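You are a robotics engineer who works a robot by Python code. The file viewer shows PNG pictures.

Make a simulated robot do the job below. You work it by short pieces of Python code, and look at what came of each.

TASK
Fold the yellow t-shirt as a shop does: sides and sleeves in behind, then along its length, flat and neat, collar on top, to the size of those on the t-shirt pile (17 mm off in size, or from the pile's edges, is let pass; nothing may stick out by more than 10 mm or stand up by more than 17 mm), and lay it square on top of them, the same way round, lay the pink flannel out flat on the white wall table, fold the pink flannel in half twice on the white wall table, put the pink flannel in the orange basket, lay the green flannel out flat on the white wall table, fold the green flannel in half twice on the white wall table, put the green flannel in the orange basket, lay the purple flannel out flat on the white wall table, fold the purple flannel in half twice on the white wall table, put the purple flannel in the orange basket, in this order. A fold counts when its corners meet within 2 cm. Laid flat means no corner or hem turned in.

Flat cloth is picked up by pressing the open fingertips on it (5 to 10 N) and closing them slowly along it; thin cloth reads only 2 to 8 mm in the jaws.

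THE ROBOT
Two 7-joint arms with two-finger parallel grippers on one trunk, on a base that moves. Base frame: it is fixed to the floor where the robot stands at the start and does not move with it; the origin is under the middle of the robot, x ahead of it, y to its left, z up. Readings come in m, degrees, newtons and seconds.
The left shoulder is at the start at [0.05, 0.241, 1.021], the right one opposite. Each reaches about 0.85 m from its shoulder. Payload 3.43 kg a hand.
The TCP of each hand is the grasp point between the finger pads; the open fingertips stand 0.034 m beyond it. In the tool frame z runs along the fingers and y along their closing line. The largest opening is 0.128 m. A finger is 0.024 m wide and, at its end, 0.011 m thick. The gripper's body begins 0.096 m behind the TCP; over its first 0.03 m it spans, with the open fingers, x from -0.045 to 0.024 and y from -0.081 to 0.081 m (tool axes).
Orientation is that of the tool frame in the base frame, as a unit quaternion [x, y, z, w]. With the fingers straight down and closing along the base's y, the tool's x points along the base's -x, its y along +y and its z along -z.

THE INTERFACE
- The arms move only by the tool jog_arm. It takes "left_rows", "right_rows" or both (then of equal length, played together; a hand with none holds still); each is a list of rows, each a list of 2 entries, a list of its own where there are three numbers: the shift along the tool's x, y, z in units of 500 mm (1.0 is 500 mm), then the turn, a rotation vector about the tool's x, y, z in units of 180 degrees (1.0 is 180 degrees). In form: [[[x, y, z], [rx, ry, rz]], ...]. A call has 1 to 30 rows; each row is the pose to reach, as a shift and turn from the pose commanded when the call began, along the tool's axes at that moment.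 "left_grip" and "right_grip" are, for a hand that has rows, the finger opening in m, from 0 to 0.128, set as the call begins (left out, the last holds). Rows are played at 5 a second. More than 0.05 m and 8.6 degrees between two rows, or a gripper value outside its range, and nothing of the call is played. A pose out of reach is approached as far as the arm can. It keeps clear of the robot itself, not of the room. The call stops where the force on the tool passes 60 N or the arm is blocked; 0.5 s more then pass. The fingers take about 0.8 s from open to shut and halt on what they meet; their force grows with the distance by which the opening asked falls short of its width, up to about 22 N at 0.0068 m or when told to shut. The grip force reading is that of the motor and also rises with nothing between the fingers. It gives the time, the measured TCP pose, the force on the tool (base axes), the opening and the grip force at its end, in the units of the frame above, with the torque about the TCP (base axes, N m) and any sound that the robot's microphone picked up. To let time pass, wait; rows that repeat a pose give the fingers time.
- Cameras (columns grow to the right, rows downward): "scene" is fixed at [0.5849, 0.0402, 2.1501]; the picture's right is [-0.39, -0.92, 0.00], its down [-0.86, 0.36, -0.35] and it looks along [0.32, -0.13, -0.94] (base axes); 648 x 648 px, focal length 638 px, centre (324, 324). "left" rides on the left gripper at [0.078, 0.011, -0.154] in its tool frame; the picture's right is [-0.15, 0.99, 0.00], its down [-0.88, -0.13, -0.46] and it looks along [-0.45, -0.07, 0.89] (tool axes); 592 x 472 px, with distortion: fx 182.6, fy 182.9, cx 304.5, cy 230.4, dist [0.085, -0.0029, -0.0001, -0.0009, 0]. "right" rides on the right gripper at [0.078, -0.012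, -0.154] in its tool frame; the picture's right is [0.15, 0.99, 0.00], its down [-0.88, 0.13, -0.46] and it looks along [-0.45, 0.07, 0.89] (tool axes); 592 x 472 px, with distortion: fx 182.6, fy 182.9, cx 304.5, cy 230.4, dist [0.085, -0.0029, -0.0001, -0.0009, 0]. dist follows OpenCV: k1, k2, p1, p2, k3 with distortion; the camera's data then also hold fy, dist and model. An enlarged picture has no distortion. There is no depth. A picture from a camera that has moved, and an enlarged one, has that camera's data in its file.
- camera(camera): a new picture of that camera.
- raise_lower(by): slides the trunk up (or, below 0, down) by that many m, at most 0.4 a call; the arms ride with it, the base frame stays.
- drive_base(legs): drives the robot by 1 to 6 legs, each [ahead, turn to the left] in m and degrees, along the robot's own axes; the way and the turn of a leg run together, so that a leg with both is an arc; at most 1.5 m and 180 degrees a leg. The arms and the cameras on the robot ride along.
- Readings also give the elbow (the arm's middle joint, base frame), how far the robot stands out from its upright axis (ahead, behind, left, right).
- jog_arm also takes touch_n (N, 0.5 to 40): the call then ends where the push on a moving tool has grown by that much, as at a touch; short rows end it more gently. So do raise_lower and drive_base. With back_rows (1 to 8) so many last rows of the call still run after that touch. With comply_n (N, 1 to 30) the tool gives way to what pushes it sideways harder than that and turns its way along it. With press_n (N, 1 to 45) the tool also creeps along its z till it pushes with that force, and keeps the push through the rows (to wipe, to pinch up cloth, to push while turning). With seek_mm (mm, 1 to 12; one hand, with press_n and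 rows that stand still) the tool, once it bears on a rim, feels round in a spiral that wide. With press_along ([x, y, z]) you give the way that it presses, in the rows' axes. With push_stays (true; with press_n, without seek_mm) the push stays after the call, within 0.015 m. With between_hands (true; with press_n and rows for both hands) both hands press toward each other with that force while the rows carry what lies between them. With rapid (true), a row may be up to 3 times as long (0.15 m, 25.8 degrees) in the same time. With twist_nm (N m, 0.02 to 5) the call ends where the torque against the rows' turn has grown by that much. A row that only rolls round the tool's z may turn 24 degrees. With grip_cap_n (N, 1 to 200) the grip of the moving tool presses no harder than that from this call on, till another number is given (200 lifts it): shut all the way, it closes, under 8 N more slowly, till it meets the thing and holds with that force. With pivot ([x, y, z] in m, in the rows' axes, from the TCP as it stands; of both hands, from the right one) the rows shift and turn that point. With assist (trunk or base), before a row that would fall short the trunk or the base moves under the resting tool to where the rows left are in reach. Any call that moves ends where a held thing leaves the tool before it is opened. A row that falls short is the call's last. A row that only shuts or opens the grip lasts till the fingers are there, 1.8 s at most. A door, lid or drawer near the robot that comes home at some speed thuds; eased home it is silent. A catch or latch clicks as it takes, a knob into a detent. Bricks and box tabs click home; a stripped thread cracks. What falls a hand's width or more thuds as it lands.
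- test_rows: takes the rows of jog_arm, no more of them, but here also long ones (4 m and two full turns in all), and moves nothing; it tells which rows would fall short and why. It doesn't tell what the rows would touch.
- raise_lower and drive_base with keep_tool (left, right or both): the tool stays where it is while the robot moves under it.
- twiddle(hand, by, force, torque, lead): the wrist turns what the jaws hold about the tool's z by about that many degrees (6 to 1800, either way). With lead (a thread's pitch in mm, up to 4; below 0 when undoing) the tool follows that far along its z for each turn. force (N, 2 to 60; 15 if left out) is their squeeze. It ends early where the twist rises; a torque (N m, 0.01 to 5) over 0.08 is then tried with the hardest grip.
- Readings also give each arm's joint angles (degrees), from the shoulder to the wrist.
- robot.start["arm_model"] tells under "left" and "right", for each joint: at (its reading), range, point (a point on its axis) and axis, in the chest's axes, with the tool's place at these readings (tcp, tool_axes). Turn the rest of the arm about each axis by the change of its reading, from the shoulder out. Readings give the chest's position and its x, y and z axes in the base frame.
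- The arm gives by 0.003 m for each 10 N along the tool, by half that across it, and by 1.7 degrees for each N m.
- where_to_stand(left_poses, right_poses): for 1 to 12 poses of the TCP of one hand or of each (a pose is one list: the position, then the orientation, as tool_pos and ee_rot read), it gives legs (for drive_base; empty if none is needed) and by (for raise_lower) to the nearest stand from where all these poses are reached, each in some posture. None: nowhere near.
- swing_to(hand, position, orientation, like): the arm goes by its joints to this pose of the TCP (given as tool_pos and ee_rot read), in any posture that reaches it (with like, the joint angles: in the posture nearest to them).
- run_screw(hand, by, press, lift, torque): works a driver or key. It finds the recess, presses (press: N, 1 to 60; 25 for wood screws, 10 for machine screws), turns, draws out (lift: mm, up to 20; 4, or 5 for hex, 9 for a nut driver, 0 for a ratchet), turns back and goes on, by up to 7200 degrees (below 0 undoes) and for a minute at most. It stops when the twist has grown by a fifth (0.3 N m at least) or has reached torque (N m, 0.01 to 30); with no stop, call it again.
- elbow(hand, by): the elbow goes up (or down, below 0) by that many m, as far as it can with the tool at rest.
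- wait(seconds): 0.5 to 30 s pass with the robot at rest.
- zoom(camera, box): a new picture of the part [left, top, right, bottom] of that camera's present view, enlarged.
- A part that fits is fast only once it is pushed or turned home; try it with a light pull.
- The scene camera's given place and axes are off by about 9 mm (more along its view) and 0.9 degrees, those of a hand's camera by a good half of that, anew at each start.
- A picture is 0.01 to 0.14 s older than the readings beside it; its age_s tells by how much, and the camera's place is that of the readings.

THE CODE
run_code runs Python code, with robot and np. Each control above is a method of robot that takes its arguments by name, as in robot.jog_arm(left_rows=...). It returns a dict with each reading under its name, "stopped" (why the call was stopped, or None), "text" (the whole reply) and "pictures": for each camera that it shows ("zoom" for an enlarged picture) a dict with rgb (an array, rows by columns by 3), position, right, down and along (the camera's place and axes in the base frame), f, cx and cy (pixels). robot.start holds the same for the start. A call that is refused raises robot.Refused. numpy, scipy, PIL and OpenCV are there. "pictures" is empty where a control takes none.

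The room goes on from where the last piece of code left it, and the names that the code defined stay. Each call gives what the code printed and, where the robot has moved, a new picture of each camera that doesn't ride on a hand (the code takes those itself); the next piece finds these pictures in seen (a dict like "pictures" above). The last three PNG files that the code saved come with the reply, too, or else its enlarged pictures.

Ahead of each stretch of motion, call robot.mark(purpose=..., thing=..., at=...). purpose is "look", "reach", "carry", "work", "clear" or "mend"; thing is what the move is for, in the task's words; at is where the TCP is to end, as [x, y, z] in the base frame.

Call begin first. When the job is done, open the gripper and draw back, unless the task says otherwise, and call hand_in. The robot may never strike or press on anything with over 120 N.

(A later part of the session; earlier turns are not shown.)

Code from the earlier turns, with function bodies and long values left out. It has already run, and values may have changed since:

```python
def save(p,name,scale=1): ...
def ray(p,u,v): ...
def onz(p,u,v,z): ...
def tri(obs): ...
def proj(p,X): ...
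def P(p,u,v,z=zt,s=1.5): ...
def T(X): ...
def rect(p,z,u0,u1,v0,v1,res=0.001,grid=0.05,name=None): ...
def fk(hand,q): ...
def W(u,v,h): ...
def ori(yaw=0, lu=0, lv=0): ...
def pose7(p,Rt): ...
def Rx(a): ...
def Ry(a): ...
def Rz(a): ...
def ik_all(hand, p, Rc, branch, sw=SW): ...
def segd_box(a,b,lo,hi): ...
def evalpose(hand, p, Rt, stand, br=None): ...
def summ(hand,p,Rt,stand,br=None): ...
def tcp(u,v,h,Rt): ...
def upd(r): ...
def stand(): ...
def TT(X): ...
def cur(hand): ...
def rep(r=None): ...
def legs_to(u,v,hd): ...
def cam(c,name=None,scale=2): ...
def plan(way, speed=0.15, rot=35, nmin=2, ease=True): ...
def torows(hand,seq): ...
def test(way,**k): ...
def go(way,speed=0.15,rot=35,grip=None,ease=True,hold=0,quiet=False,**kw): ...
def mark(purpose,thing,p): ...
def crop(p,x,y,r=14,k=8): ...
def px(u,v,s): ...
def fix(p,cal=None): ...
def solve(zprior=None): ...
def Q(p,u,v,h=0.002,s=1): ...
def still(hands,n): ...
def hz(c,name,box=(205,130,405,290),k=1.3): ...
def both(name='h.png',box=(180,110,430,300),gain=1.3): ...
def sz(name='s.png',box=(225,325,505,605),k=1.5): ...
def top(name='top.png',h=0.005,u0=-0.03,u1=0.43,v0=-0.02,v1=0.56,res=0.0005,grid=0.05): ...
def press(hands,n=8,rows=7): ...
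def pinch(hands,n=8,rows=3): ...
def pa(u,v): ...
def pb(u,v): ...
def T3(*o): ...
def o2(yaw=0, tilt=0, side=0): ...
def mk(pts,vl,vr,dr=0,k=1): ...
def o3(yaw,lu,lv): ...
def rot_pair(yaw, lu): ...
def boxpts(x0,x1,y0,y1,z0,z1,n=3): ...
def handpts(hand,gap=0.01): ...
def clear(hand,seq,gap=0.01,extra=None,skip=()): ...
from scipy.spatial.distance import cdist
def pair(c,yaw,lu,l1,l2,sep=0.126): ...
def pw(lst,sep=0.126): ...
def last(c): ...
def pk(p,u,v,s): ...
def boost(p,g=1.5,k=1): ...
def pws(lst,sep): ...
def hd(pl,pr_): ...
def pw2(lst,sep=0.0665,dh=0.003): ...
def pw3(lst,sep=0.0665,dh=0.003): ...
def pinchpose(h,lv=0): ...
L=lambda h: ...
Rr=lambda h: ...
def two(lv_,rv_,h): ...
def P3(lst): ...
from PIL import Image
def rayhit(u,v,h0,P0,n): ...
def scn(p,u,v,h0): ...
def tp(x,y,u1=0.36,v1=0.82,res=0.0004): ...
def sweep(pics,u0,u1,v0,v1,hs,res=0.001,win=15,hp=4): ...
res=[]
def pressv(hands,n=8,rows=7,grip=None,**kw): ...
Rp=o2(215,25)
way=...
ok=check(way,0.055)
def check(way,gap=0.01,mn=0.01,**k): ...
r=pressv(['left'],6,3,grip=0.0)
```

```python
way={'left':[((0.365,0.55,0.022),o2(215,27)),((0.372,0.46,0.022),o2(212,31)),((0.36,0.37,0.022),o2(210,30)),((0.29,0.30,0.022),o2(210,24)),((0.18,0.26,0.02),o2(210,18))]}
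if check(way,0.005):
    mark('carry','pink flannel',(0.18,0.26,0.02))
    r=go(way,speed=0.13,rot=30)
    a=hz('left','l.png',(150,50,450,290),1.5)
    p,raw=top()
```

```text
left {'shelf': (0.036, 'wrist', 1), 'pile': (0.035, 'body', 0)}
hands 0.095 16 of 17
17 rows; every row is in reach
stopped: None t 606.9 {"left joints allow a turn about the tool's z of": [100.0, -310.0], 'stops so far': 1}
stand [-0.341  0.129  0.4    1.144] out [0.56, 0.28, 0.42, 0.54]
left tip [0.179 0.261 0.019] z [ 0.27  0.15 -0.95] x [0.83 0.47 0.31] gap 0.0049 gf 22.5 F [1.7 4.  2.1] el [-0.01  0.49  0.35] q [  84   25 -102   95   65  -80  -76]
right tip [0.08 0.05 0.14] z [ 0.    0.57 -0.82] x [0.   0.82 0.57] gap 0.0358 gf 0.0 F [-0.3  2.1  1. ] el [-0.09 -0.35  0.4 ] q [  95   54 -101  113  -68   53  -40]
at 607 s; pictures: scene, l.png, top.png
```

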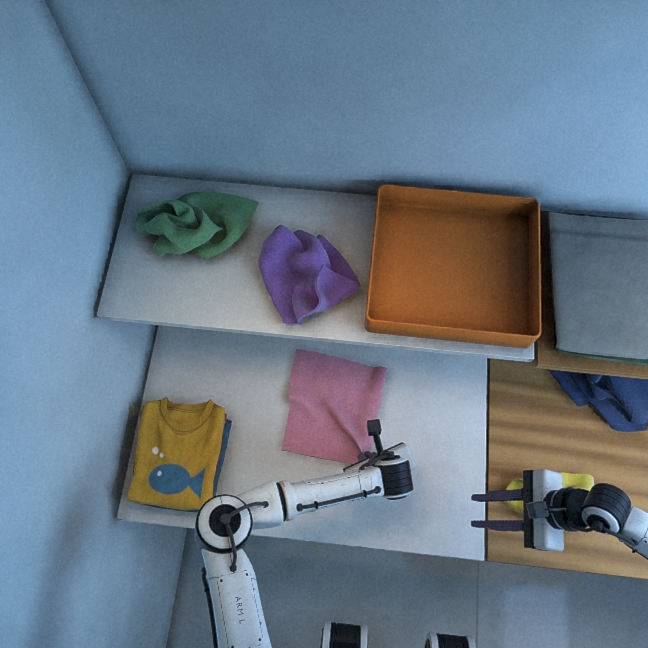

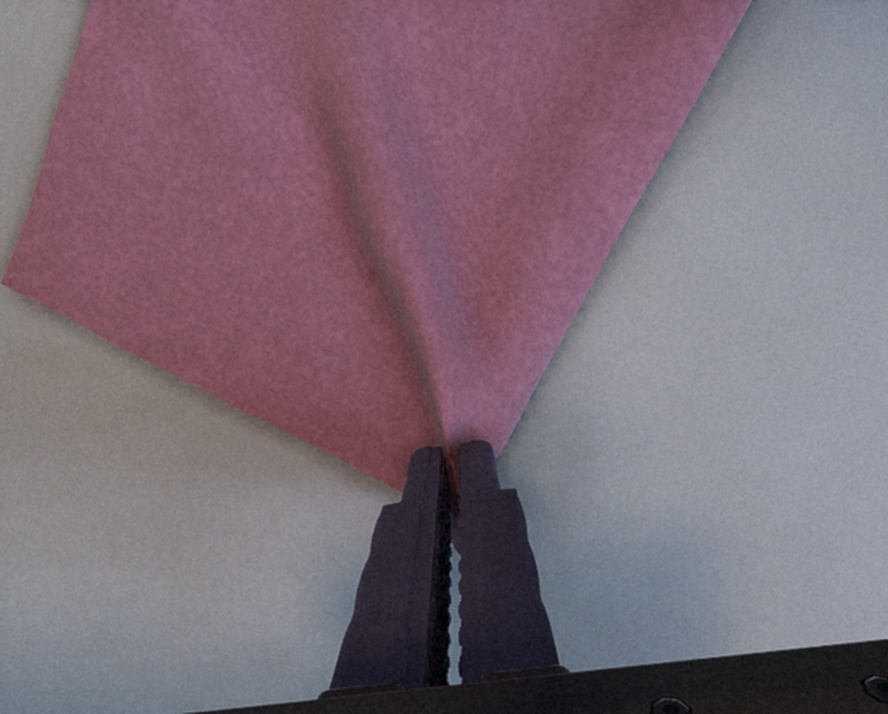

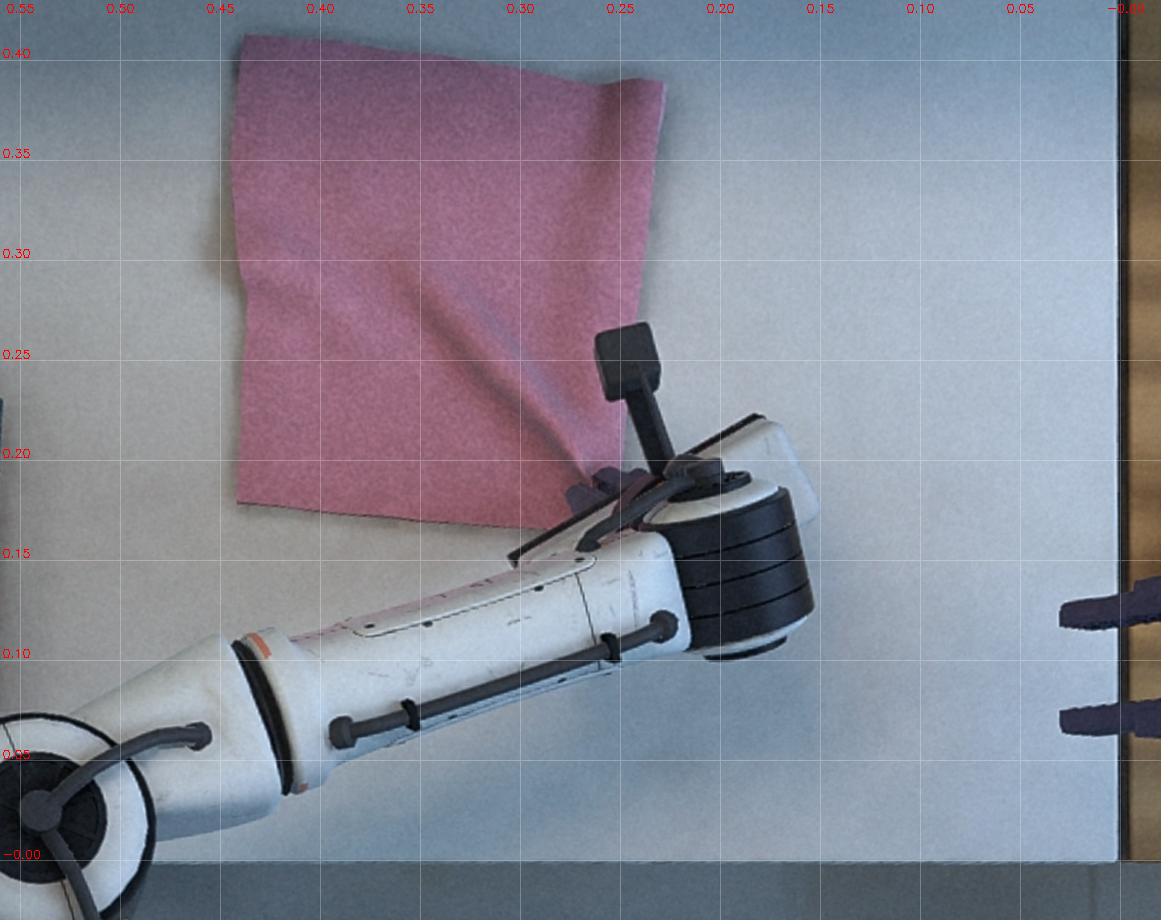

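```python
way={'left':[((0.085,0.175,0.017),o2(213,12))],'right':[((0.10,-0.02,0.15),ori(-90,0,-30))]}
if check(way,0.005):
    mark('carry','pink flannel',(0.085,0.175,0.017))
    r=go(way,speed=0.12,rot=30,quiet=True)
    mark('clear','pink flannel',(0.12,0.18,0.06))
    r=go({'left':[((0.085,0.175,0.03),o2(210,12)),((0.13,0.185,0.06),o2(195,12))]},speed=[0.015,0.1],grip={'left':0.045})
    a=hz('left','l.png',(150,50,450,290),1.5)
    p,raw=top()
```

```text
left {}
right {}
hands 0.076 4 of 7
7 rows; every row is in reach
stopped: None t 611.5 {"left joints allow a turn about the tool's z of": [90.0, -270.0], 'stops so far': 1}
stand [-0.341  0.129  0.4    1.143] out [0.53, 0.28, 0.38, 0.56]
left tip [0.1304 0.1852 0.0602] z [ 0.2   0.05 -0.98] x [0.94 0.25 0.21] gap 0.0448 gf 0.1 F [0.2 2.7 2.9] el [0.   0.46 0.37] q [ 87  20 -97  99  73 -84 -84]
right tip [ 0.1002 -0.0199  0.1499] z [ 0.    0.5  -0.86] x [0.   0.86 0.5 ] gap 0.0358 gf 0.0 F [-0.   2.7  1.4] el [-0.11 -0.37  0.41] q [  99   59 -102  108  -65   63  -48]
at 611 s; pictures: scene, l.png, top.png
```

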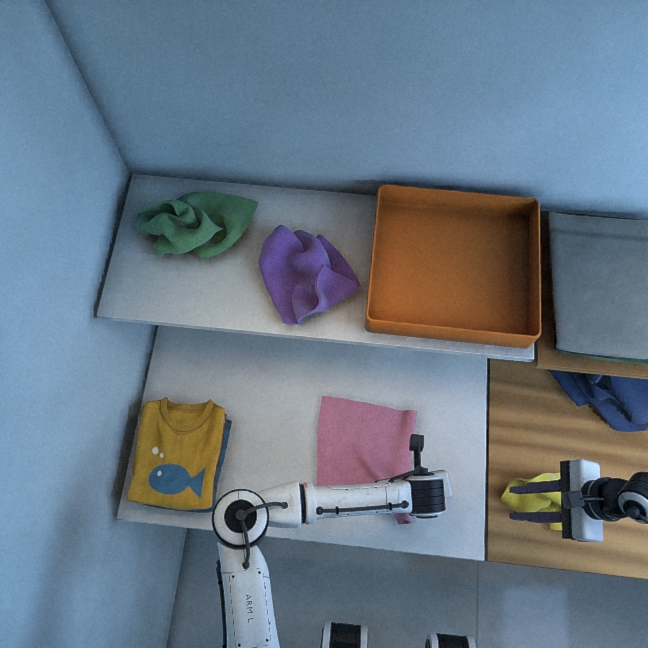

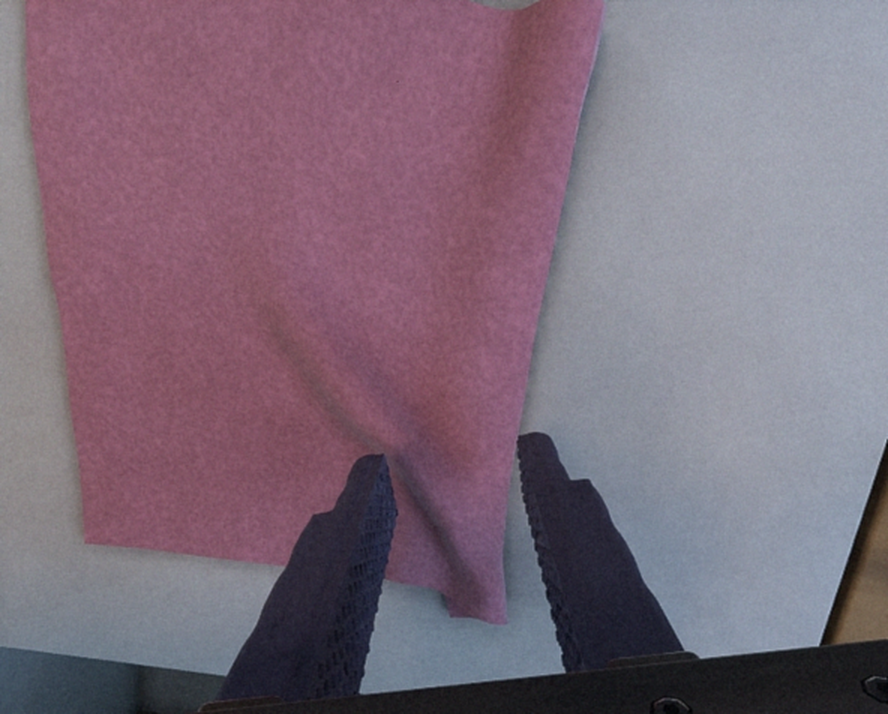

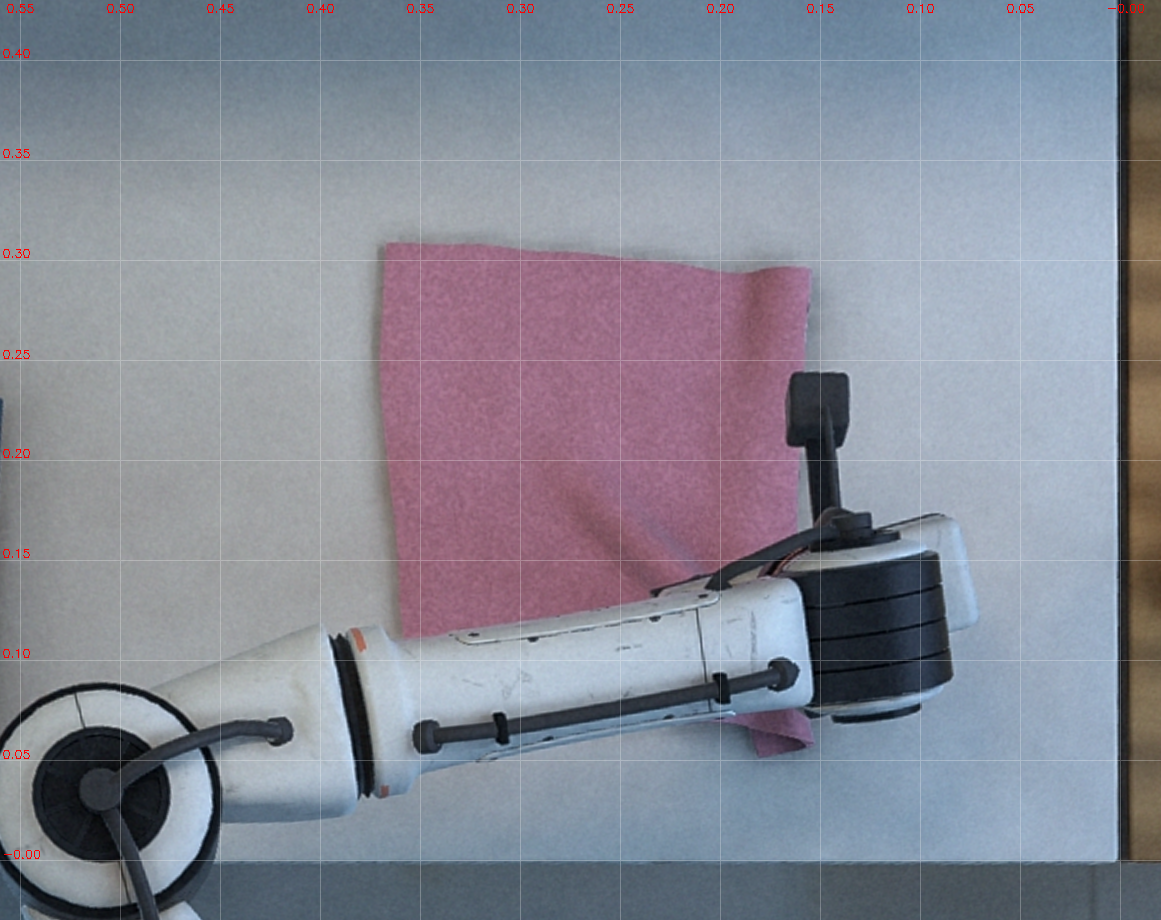

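```python
Ru=o2(180,10)
way={'left':[((0.172,0.218,0.035),Ru),((0.178,0.223,0.013),Ru)]}
if check(way,0.045):
    mark('reach','pink flannel',(0.178,0.223,0.008))
    r=go(way,speed=[0.1,0.05],quiet=True)
    r=pressv(['left'],8,6)
    r=pressv(['left'],8,3,grip=0.0)
    a=hz('left','l.png',(150,50,450,290),1.5)
```

```text
left {}
hands 0.108 0 of 5
5 rows; every row is in reach
stopped: None t 614.7 {'left_mean force': [3.12, 2.39, 5.96], 'right_mean force': [1.05, 1.79, -0.04], "left joints allow a turn about the tool's z of": [60.0, -340.0], 'stops so far': 1}
stand [-0.341  0.129  0.4    1.143] out [0.58, 0.28, 0.41, 0.56]
left tip [0.1775 0.2223 0.01  ] z [ 0.17 -0.   -0.99] x [0.99 0.   0.17] gap 0.0446 gf 0.0 F [1.1 3.7 7.8] el [-0.01  0.48  0.34] q [  82   24  -99   89   73  -74 -112]
right tip [ 0.1    -0.0199  0.15  ] z [ 0.    0.5  -0.86] x [0.   0.86 0.5 ] gap 0.0358 gf 0.1 F [0.1 1.7 0. ] el [-0.11 -0.37  0.41] q [  99   59 -102  107  -65   63  -48]
stopped: None t 620.3 {'left_mean force': [2.92, 1.23, 7.82], 'right_mean force': [0.44, 3.21, -0.49], "left joints allow a turn about the tool's z of": [60.0, -340.0], 'stops so far': 1}
stand [-0.341  0.129  0.4    1.143] out [0.58, 0.28, 0.41, 0.56]
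left tip [0.1778 0.2219 0.0088] z [ 0.17 -0.   -0.98] x [0.98 0.   0.17] gap 0.0067 gf 3.7 F [1.8 2.6 7.9] el [-0.01  0.48  0.34] q [  82   24  -99   89   73  -74 -112]
right tip [ 0.0999 -0.0201  0.1501] z [ 0.    0.5  -0.86] x [-0.    0.86  0.5 ] gap 0.0358 gf 0.1 F [-1.   2.6 -0.2] el [-0.11 -0.37  0.41] q [  99   59 -102  107  -65   63  -48]
at 620 s; pictures: scene, l.png
```

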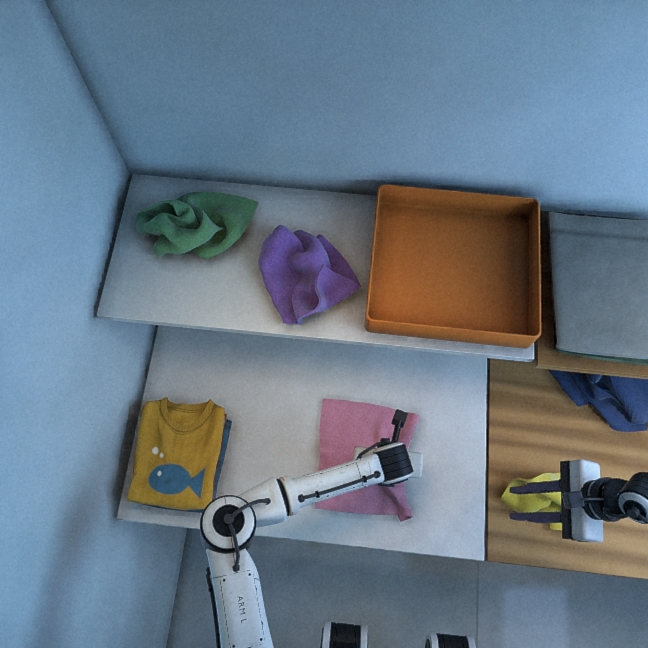

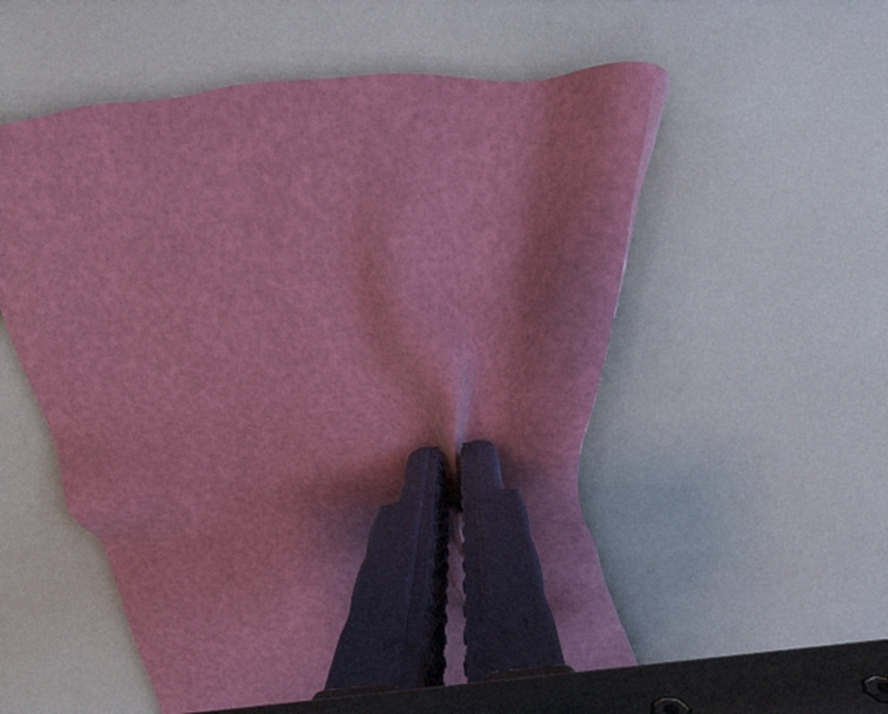

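```python
way={'left':[((0.176,0.215,0.06),o2(180,12)),((0.172,0.185,0.135),o2(180,14))]}
if check(way,0.006):
    mark('work','pink flannel',(0.172,0.185,0.135))
    r=go(way,speed=0.12,grip={'left':0.0})
    a=hz('left',None,(150,50,450,290));b=hz('right',None,(150,20,450,260))
    Image.fromarray(np.hstack([np.array(boost(a,1.4,1.3)),np.array(boost(b,1.4,1.3))])).save('h.png')
    p,raw=top()
```

```text
left {}
hands 0.136 6 of 7
7 rows; every row is in reach
stopped: None t 622.4 {"left joints allow a turn about the tool's z of": [60.0, -290.0], 'stops so far': 1}
stand [-0.341  0.129  0.4    1.143] out [0.56, 0.28, 0.39, 0.56]
left tip [0.1723 0.1855 0.1324] z [ 0.24  0.   -0.97] x [0.97 0.   0.24] gap 0.0063 gf 2.7 F [0.7 3.2 1.3] el [0.   0.47 0.4 ] q [  93   21  -92   94   80  -85 -106]
right tip [ 0.1002 -0.0199  0.1499] z [ 0.    0.5  -0.86] x [0.   0.86 0.5 ] gap 0.0358 gf 0.1 F [-0.7  0.7 -0.5] el [-0.11 -0.37  0.41] q [  99   59 -102  107  -65   63  -48]
at 624 s; pictures: scene, h.png, top.png
```

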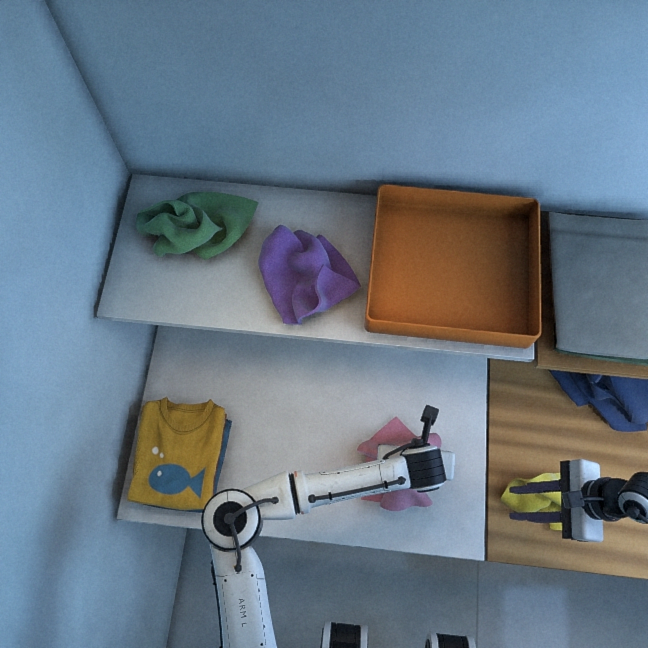

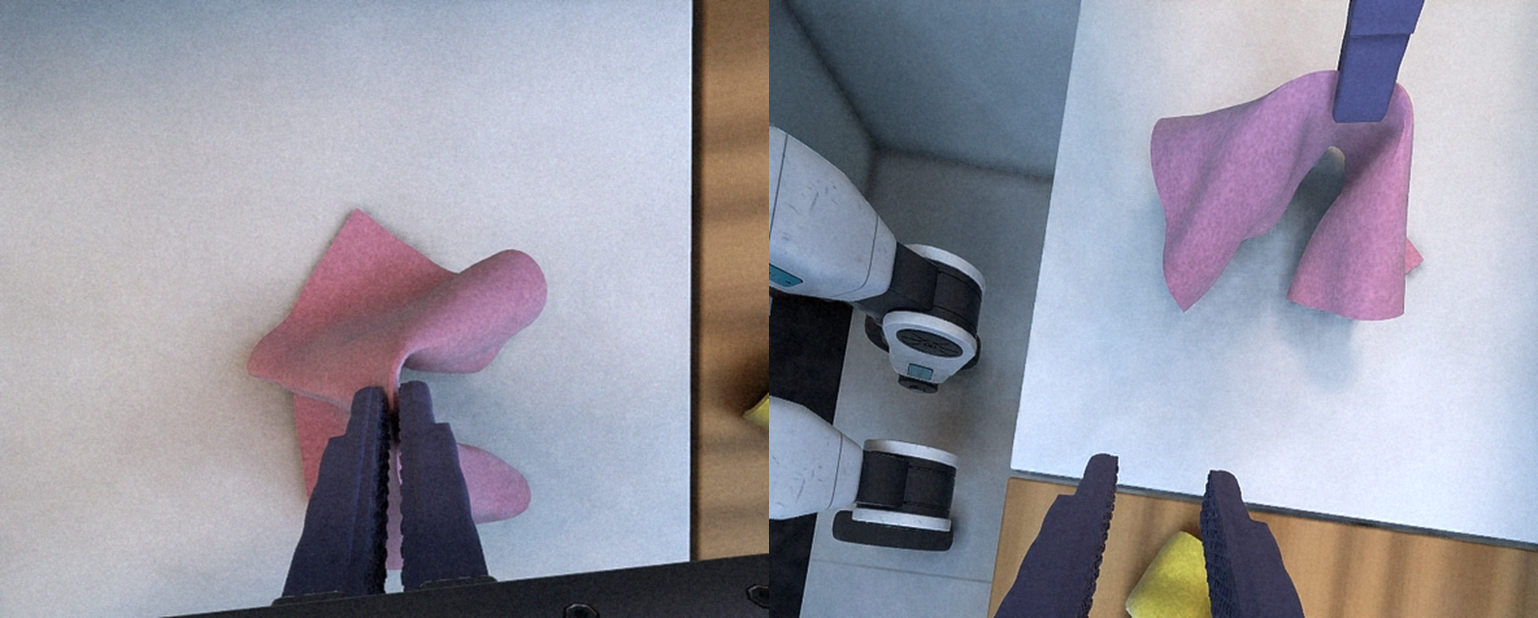

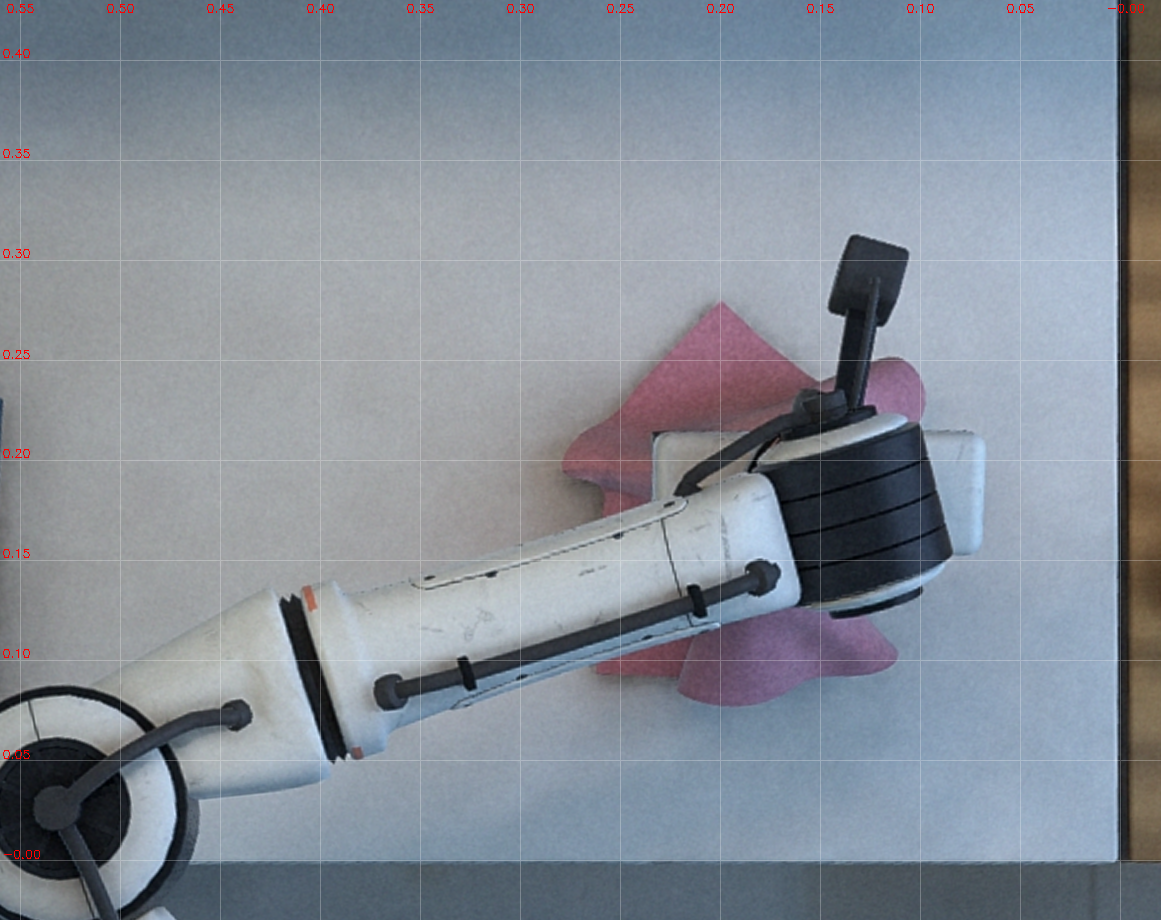

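```python
b=hz('right',None,(275,30,415,150));boost(b,1.3,2).save('r.png')
a=hz('left',None,(225,120,385,280));boost(a,1.4,2).save('l.png')
```

```text
at 624 s; pictures: r.png, l.png
```

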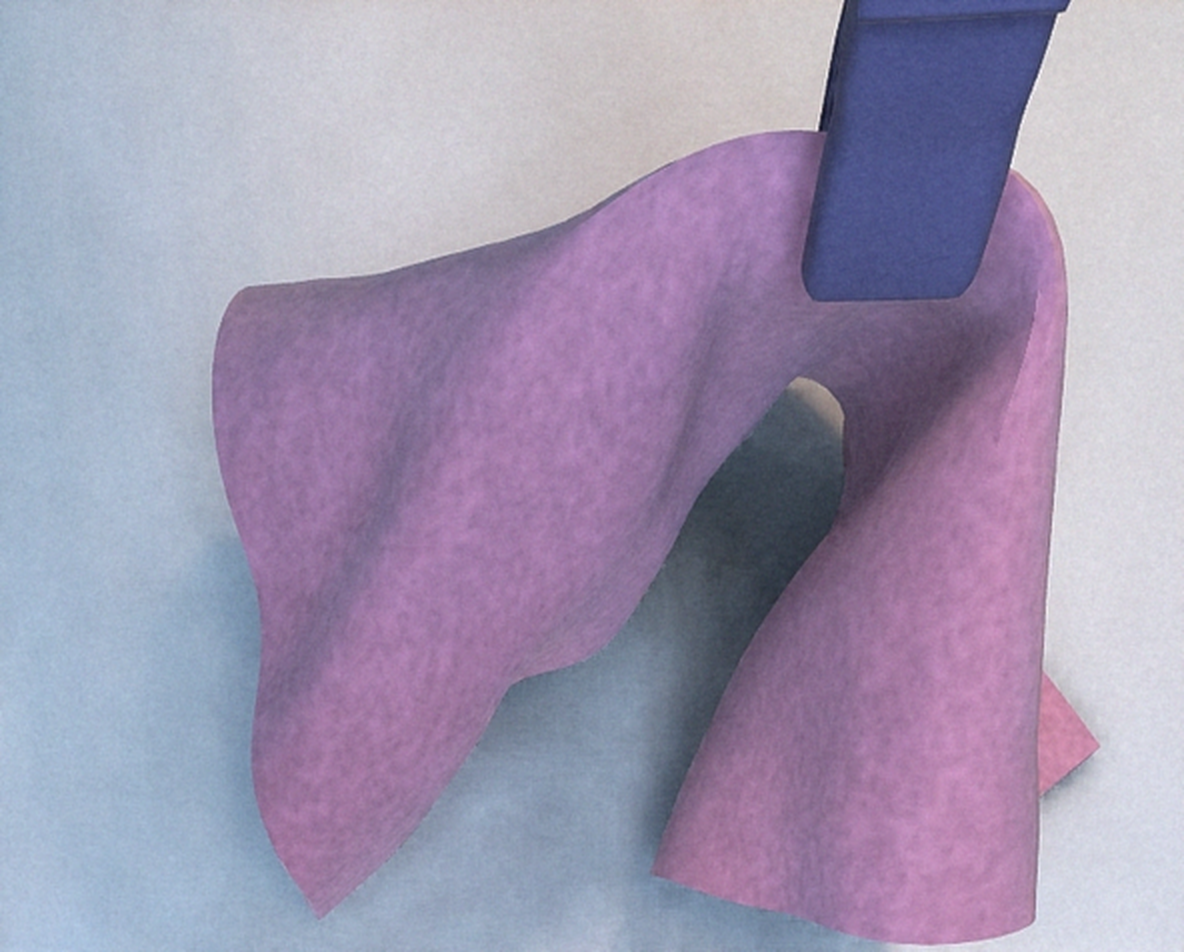

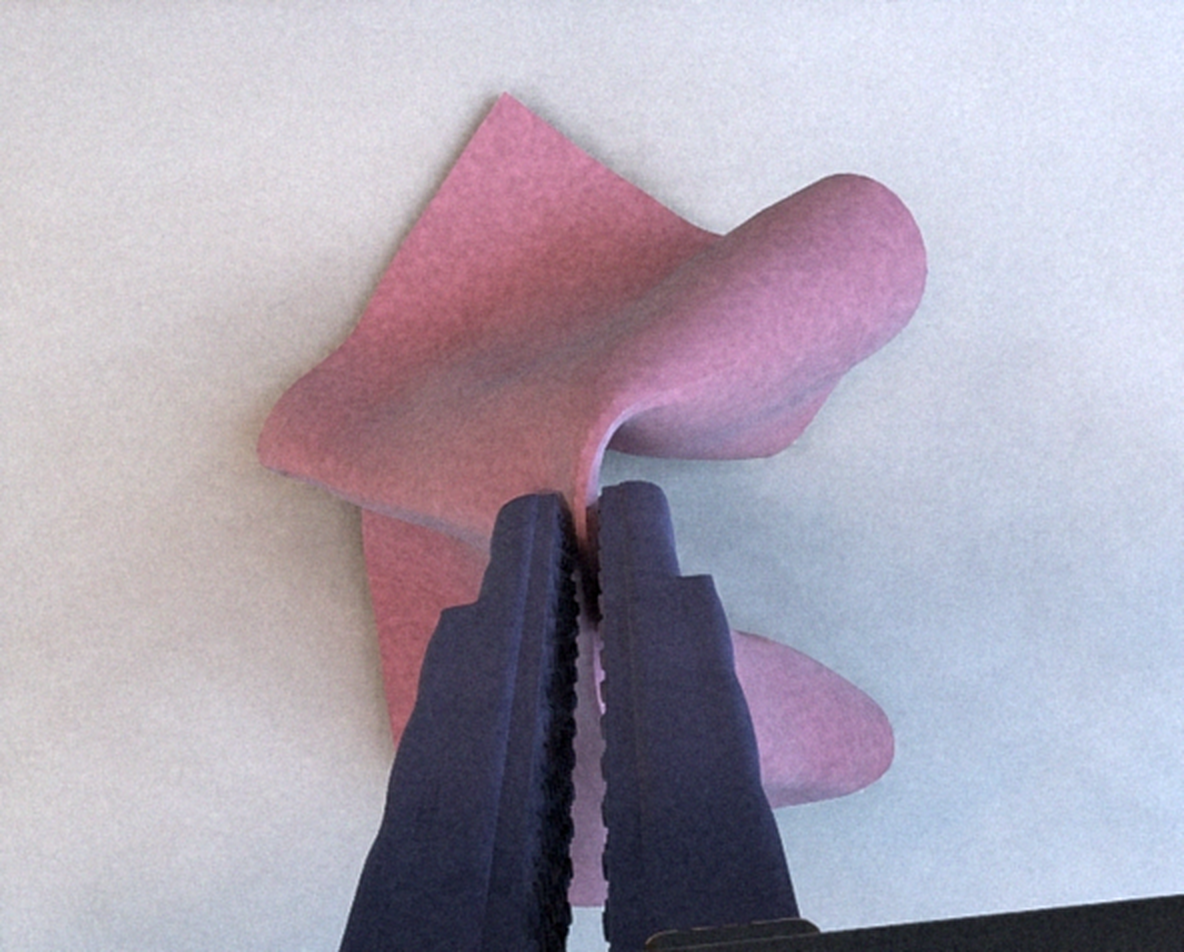

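```python
way={'left':[((0.205,0.20,0.21),ori(160,-14,0)),((0.243,0.225,0.20),ori(128,-15,0)),((0.20,0.225,0.168),ori(118,-12,0)),((0.15,0.222,0.105),ori(114,-8,0)),((0.11,0.22,0.05),ori(113,-4,0)),((0.08,0.218,0.016),ori(113,0,0))]}
for p_,Rm in way['left']: print(summ('left',tcp(*p_,Rm),Rm,stand()))
print(check(way,0.006))
```

```text
sw 59..150 q@59 [  78   14  -57   86   61 -112 -141] el [0.01 0.43 0.33] wall(min sw) 0.28 wall 0.28 shelf 0.17
limit [ 131.    5. -144.   80.  135.  -52.  173.]
sw 150..150 q@150 [ 132    7 -144   89  133  -49  168] el [-0.05  0.4   0.58] wall(min sw) 0.31 wall 0.31 shelf 0.14
limit [ 129.    6. -145.   98.  128.  -42.  172.]
limit [  98.   25. -112.  101.   90.  -69. -172.]
limit [  95.   24. -114.  102.   90.  -67. -170.]
left {'shelf': (0.032, 'body', 8)}
hands 0.13 17 of 18
18 rows; left hand would fall short: row 9, 10, 11, 12, 13, 14 (row 9: joint 7 at its end (1 is at the shoulder); short by 0.004 m and 4.0 degrees; another posture of the arm reaches the last pose; with assist the robot looks for a place from which the rows are in reach)
*** NOT OK
False
at 624 s; pictures: scene
```

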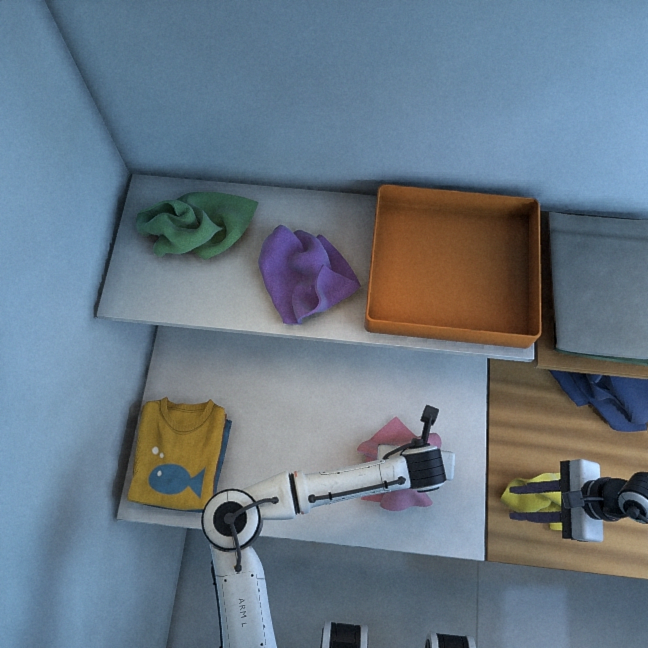

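```python
way={'left':[((0.205,0.205,0.21),ori(165,-14,0)),((0.243,0.25,0.20),ori(143,-15,0)),((0.20,0.24,0.168),ori(134,-12,0)),((0.15,0.225,0.105),ori(126,-8,0)),((0.11,0.212,0.05),ori(121,-4,0)),((0.075,0.203,0.016),ori(118,0,0))]}
if check(way,0.006):
    mark('work','pink flannel',(0.075,0.203,0.016))
    r=go(way,speed=[0.14,0.12,0.1,0.1,0.09,0.08],rot=40)
    a=hz('left','l.png',(130,50,480,300),1.5)
    p,raw=top()
```

```text
left {'shelf': (0.042, 'body', 6)}
hands 0.117 16 of 17
17 rows; every row is in reach
stopped: None t 628.4 {"left joints allow a turn about the tool's z of": [0.0, -350.0], 'stops so far': 1}
stand [-0.341  0.129  0.4    1.144] out [0.51, 0.28, 0.41, 0.56]
left tip [0.0756 0.2033 0.0156] z [ 0.  0. -1.] x [ 0.47 -0.88 -0.  ] gap 0.0061 gf 3.0 F [2.2 2.7 4.8] el [-0.01  0.49  0.34] q [  82   25  -99  101   80  -79 -165]
right tip [ 0.1003 -0.02    0.1501] z [ 0.    0.5  -0.86] x [0.   0.86 0.5 ] gap 0.0358 gf 0.2 F [ 0.6  0.7 -0.5] el [-0.11 -0.37  0.41] q [  99   59 -102  107  -65   63  -48]
at 629 s; pictures: scene, l.png, top.png
```

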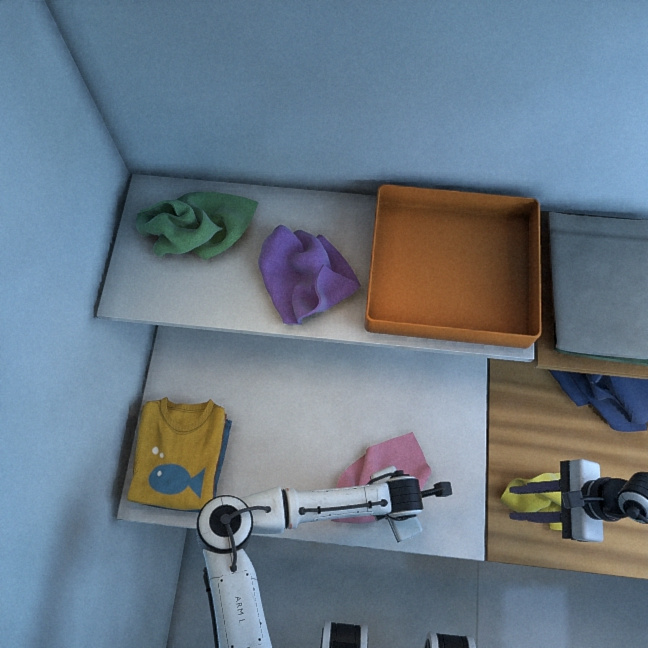

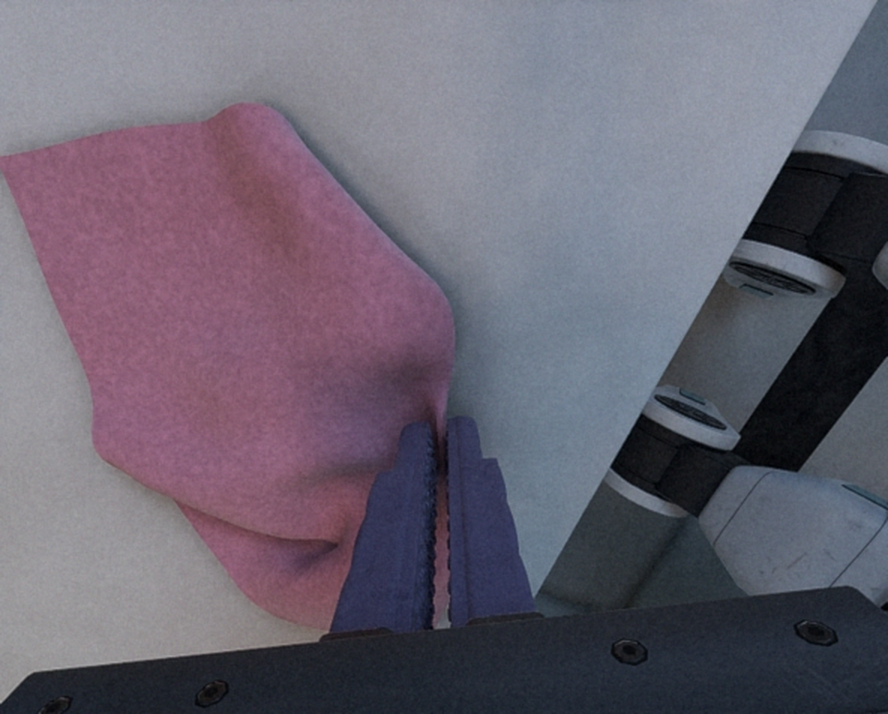

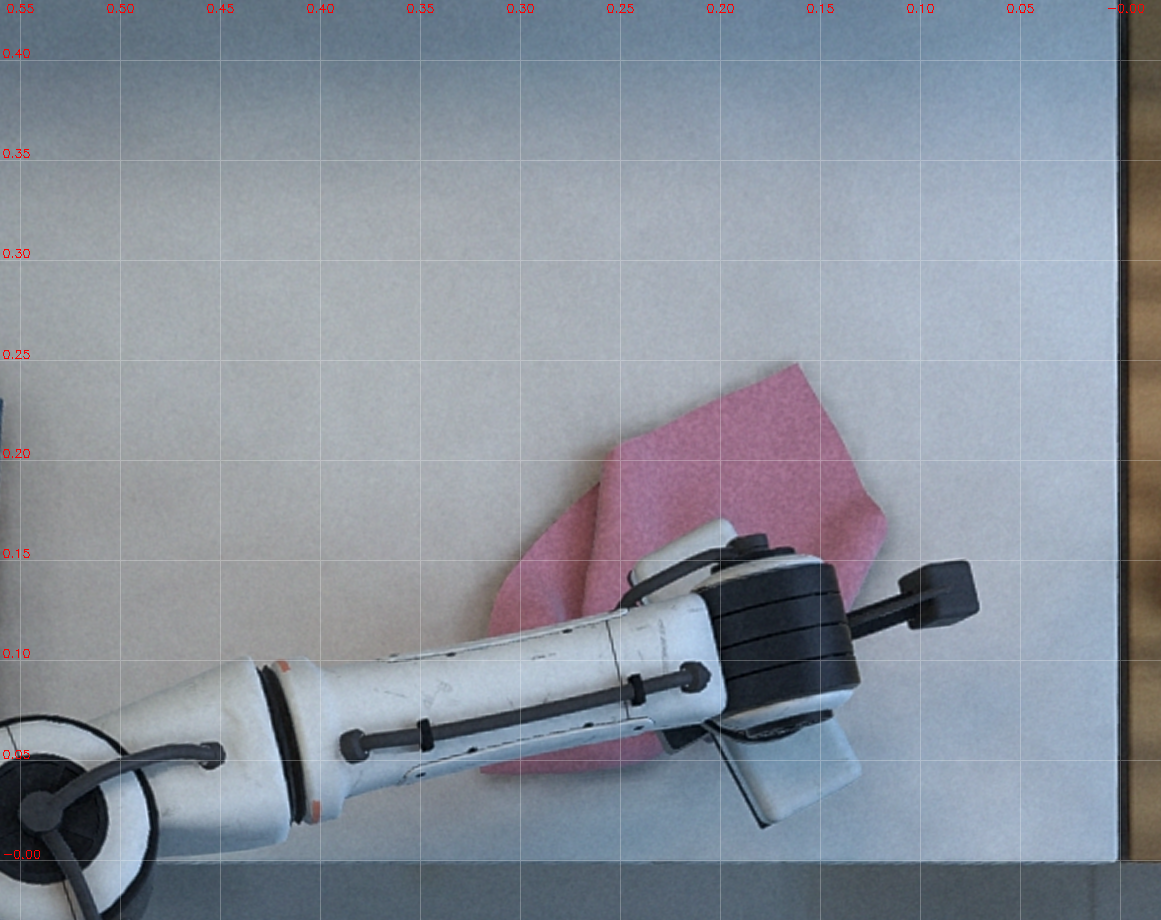

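```python
way={'left':[((0.075,0.203,0.03),ori(120,0,0)),((0.13,0.195,0.07),ori(160,-3,0)),((0.195,0.185,0.055),ori(205,-5,0))]}
if check(way,0.044):
    mark('reach','pink flannel',(0.195,0.185,0.055))
    r=go(way,speed=[0.018,0.1,0.1],rot=40,grip={'left':0.044})
    a=hz('left','l.png',(130,50,480,300),1.5)
    p,raw=top()
```

```text
left {}
hands 0.111 12 of 15
15 rows; every row is in reach
stopped: None t 632.5 {"left joints allow a turn about the tool's z of": [70.0, -270.0], 'stops so far': 1}
stand [-0.341  0.129  0.4    1.143] out [0.62, 0.28, 0.37, 0.56]
left tip [0.1947 0.1846 0.055 ] z [ 0.08 -0.   -1.  ] x [0.9  0.42 0.08] gap 0.0441 gf 0.0 F [1.9 3.6 3.8] el [0.01 0.44 0.35] q [ 84  15 -93  76  81 -82 -94]
right tip [ 0.1002 -0.0199  0.15  ] z [ 0.    0.5  -0.86] x [0.   0.86 0.5 ] gap 0.0358 gf 0.0 F [ 0.1  0.9 -0.8] el [-0.11 -0.37  0.41] q [  99   59 -102  108  -65   63  -48]
at 633 s; pictures: scene, l.png, top.png
```

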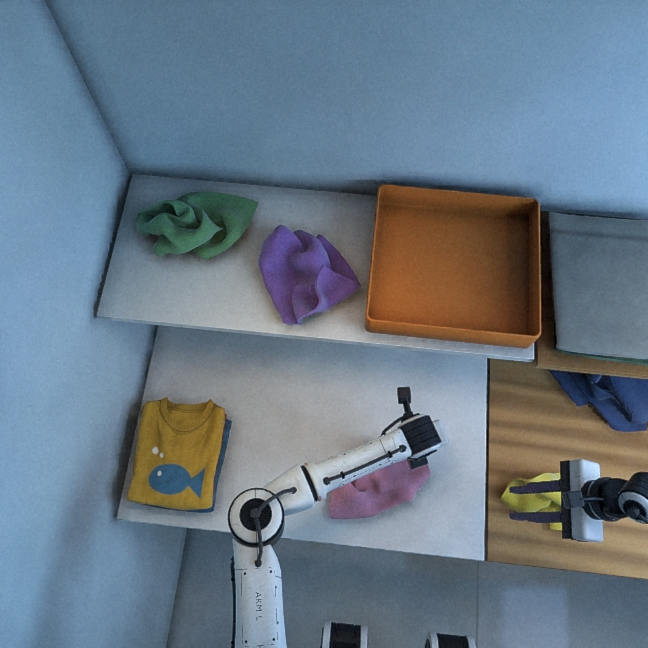

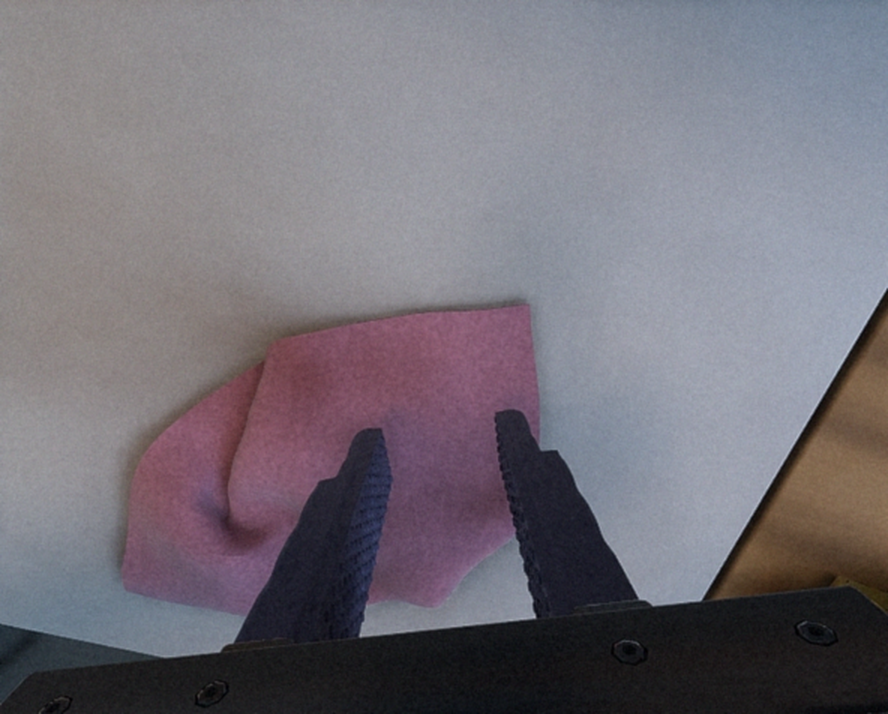

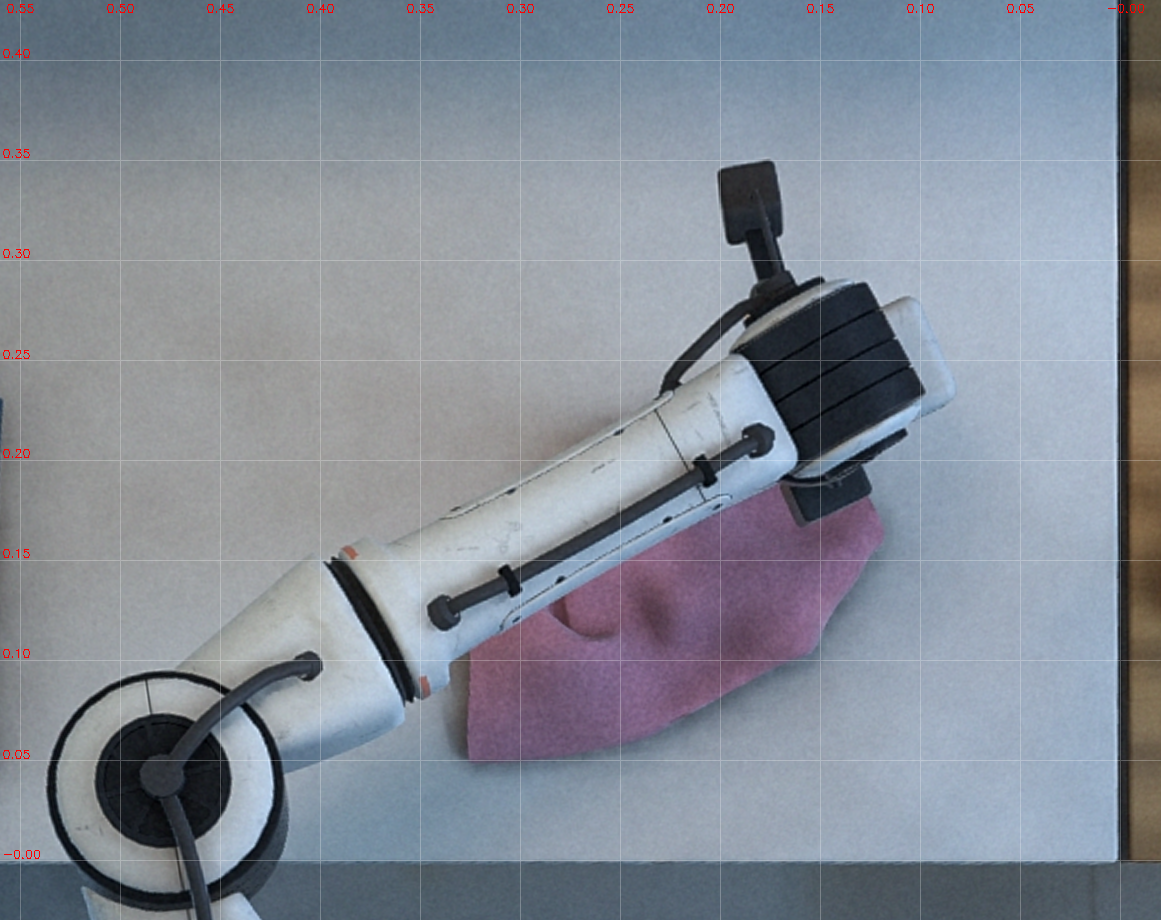

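```python
D=Q(a,528,304,0.007,1.5);e1=Q(a,539,420,0.007,1.5)-D;e2=Q(a,410,314,0.007,1.5)-D
e1/=np.linalg.norm(e1);e2/=np.linalg.norm(e2);print(D,e1,e2)
c=D+0.017*e1+0.030*e2;yaw=180+np.degrees(np.arctan2(-e1[1],-e1[0]));print(c,yaw)
Rc=ori(yaw,-4,0)
way={'left':[((c[0],c[1],0.028),Rc),((c[0],c[1],0.011),Rc)]}
if check(way,0.044):
    mark('reach','pink flannel',(c[0],c[1],0.007))
    r=go(way,speed=[0.08,0.05],quiet=True)
    r=pressv(['left'],8,5)
    r=pressv(['left'],8,3,grip=0.0)
    a=hz('left','l.png',(205,130,405,290),1.5)
```

```text
[0.257  0.1631 0.007 ] [-0.8962 -0.4436  0.    ] [-0.3624  0.932   0.    ]
[0.2309 0.1835 0.007 ] 206.33296723193092
left {}
hands 0.116 0 of 5
5 rows; every row is in reach
stopped: None t 635.5 {'left_mean force': [2.92, 1.49, 4.77], 'right_mean force': [0.02, 0.9, 0.22], "left joints allow a turn about the tool's z of": [70.0, -280.0], 'stops so far': 1}
stand [-0.341  0.129  0.4    1.143] out [0.66, 0.28, 0.33, 0.56]
left tip [0.2313 0.1837 0.0076] z [ 0.08 -0.   -1.  ] x [0.9  0.44 0.07] gap 0.0441 gf 0.0 F [1.4 1.6 7.1] el [0.01 0.4  0.33] q [  79    9  -93   59   80  -78 -103]
right tip [ 0.1001 -0.02    0.1501] z [ 0.    0.5  -0.86] x [0.   0.86 0.5 ] gap 0.0358 gf 0.1 F [-1.3  1.  -0.3] el [-0.11 -0.37  0.41] q [  99   59 -102  107  -65   63  -48]
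stopped: None t 641.0 {'left_mean force': [4.34, 2.36, 7.65], 'right_mean force': [1.19, 1.1, 0.14], "left joints allow a turn about the tool's z of": [70.0, -280.0], 'stops so far': 1}
stand [-0.341  0.129  0.4    1.143] out [0.66, 0.28, 0.33, 0.56]
left tip [0.2315 0.1832 0.0067] z [ 0.08 -0.   -1.  ] x [0.89 0.44 0.07] gap 0.0063 gf 4.8 F [2.2 4.3 8.7] el [0.01 0.4  0.33] q [  79    9  -93   59   80  -78 -102]
right tip [ 0.0999 -0.02    0.1502] z [ 0.    0.5  -0.86] x [-0.    0.86  0.5 ] gap 0.0358 gf 0.0 F [0.3 1.7 0. ] el [-0.11 -0.37  0.41] q [  99   59 -102  107  -65   63  -48]
at 641 s; pictures: scene, l.png
```

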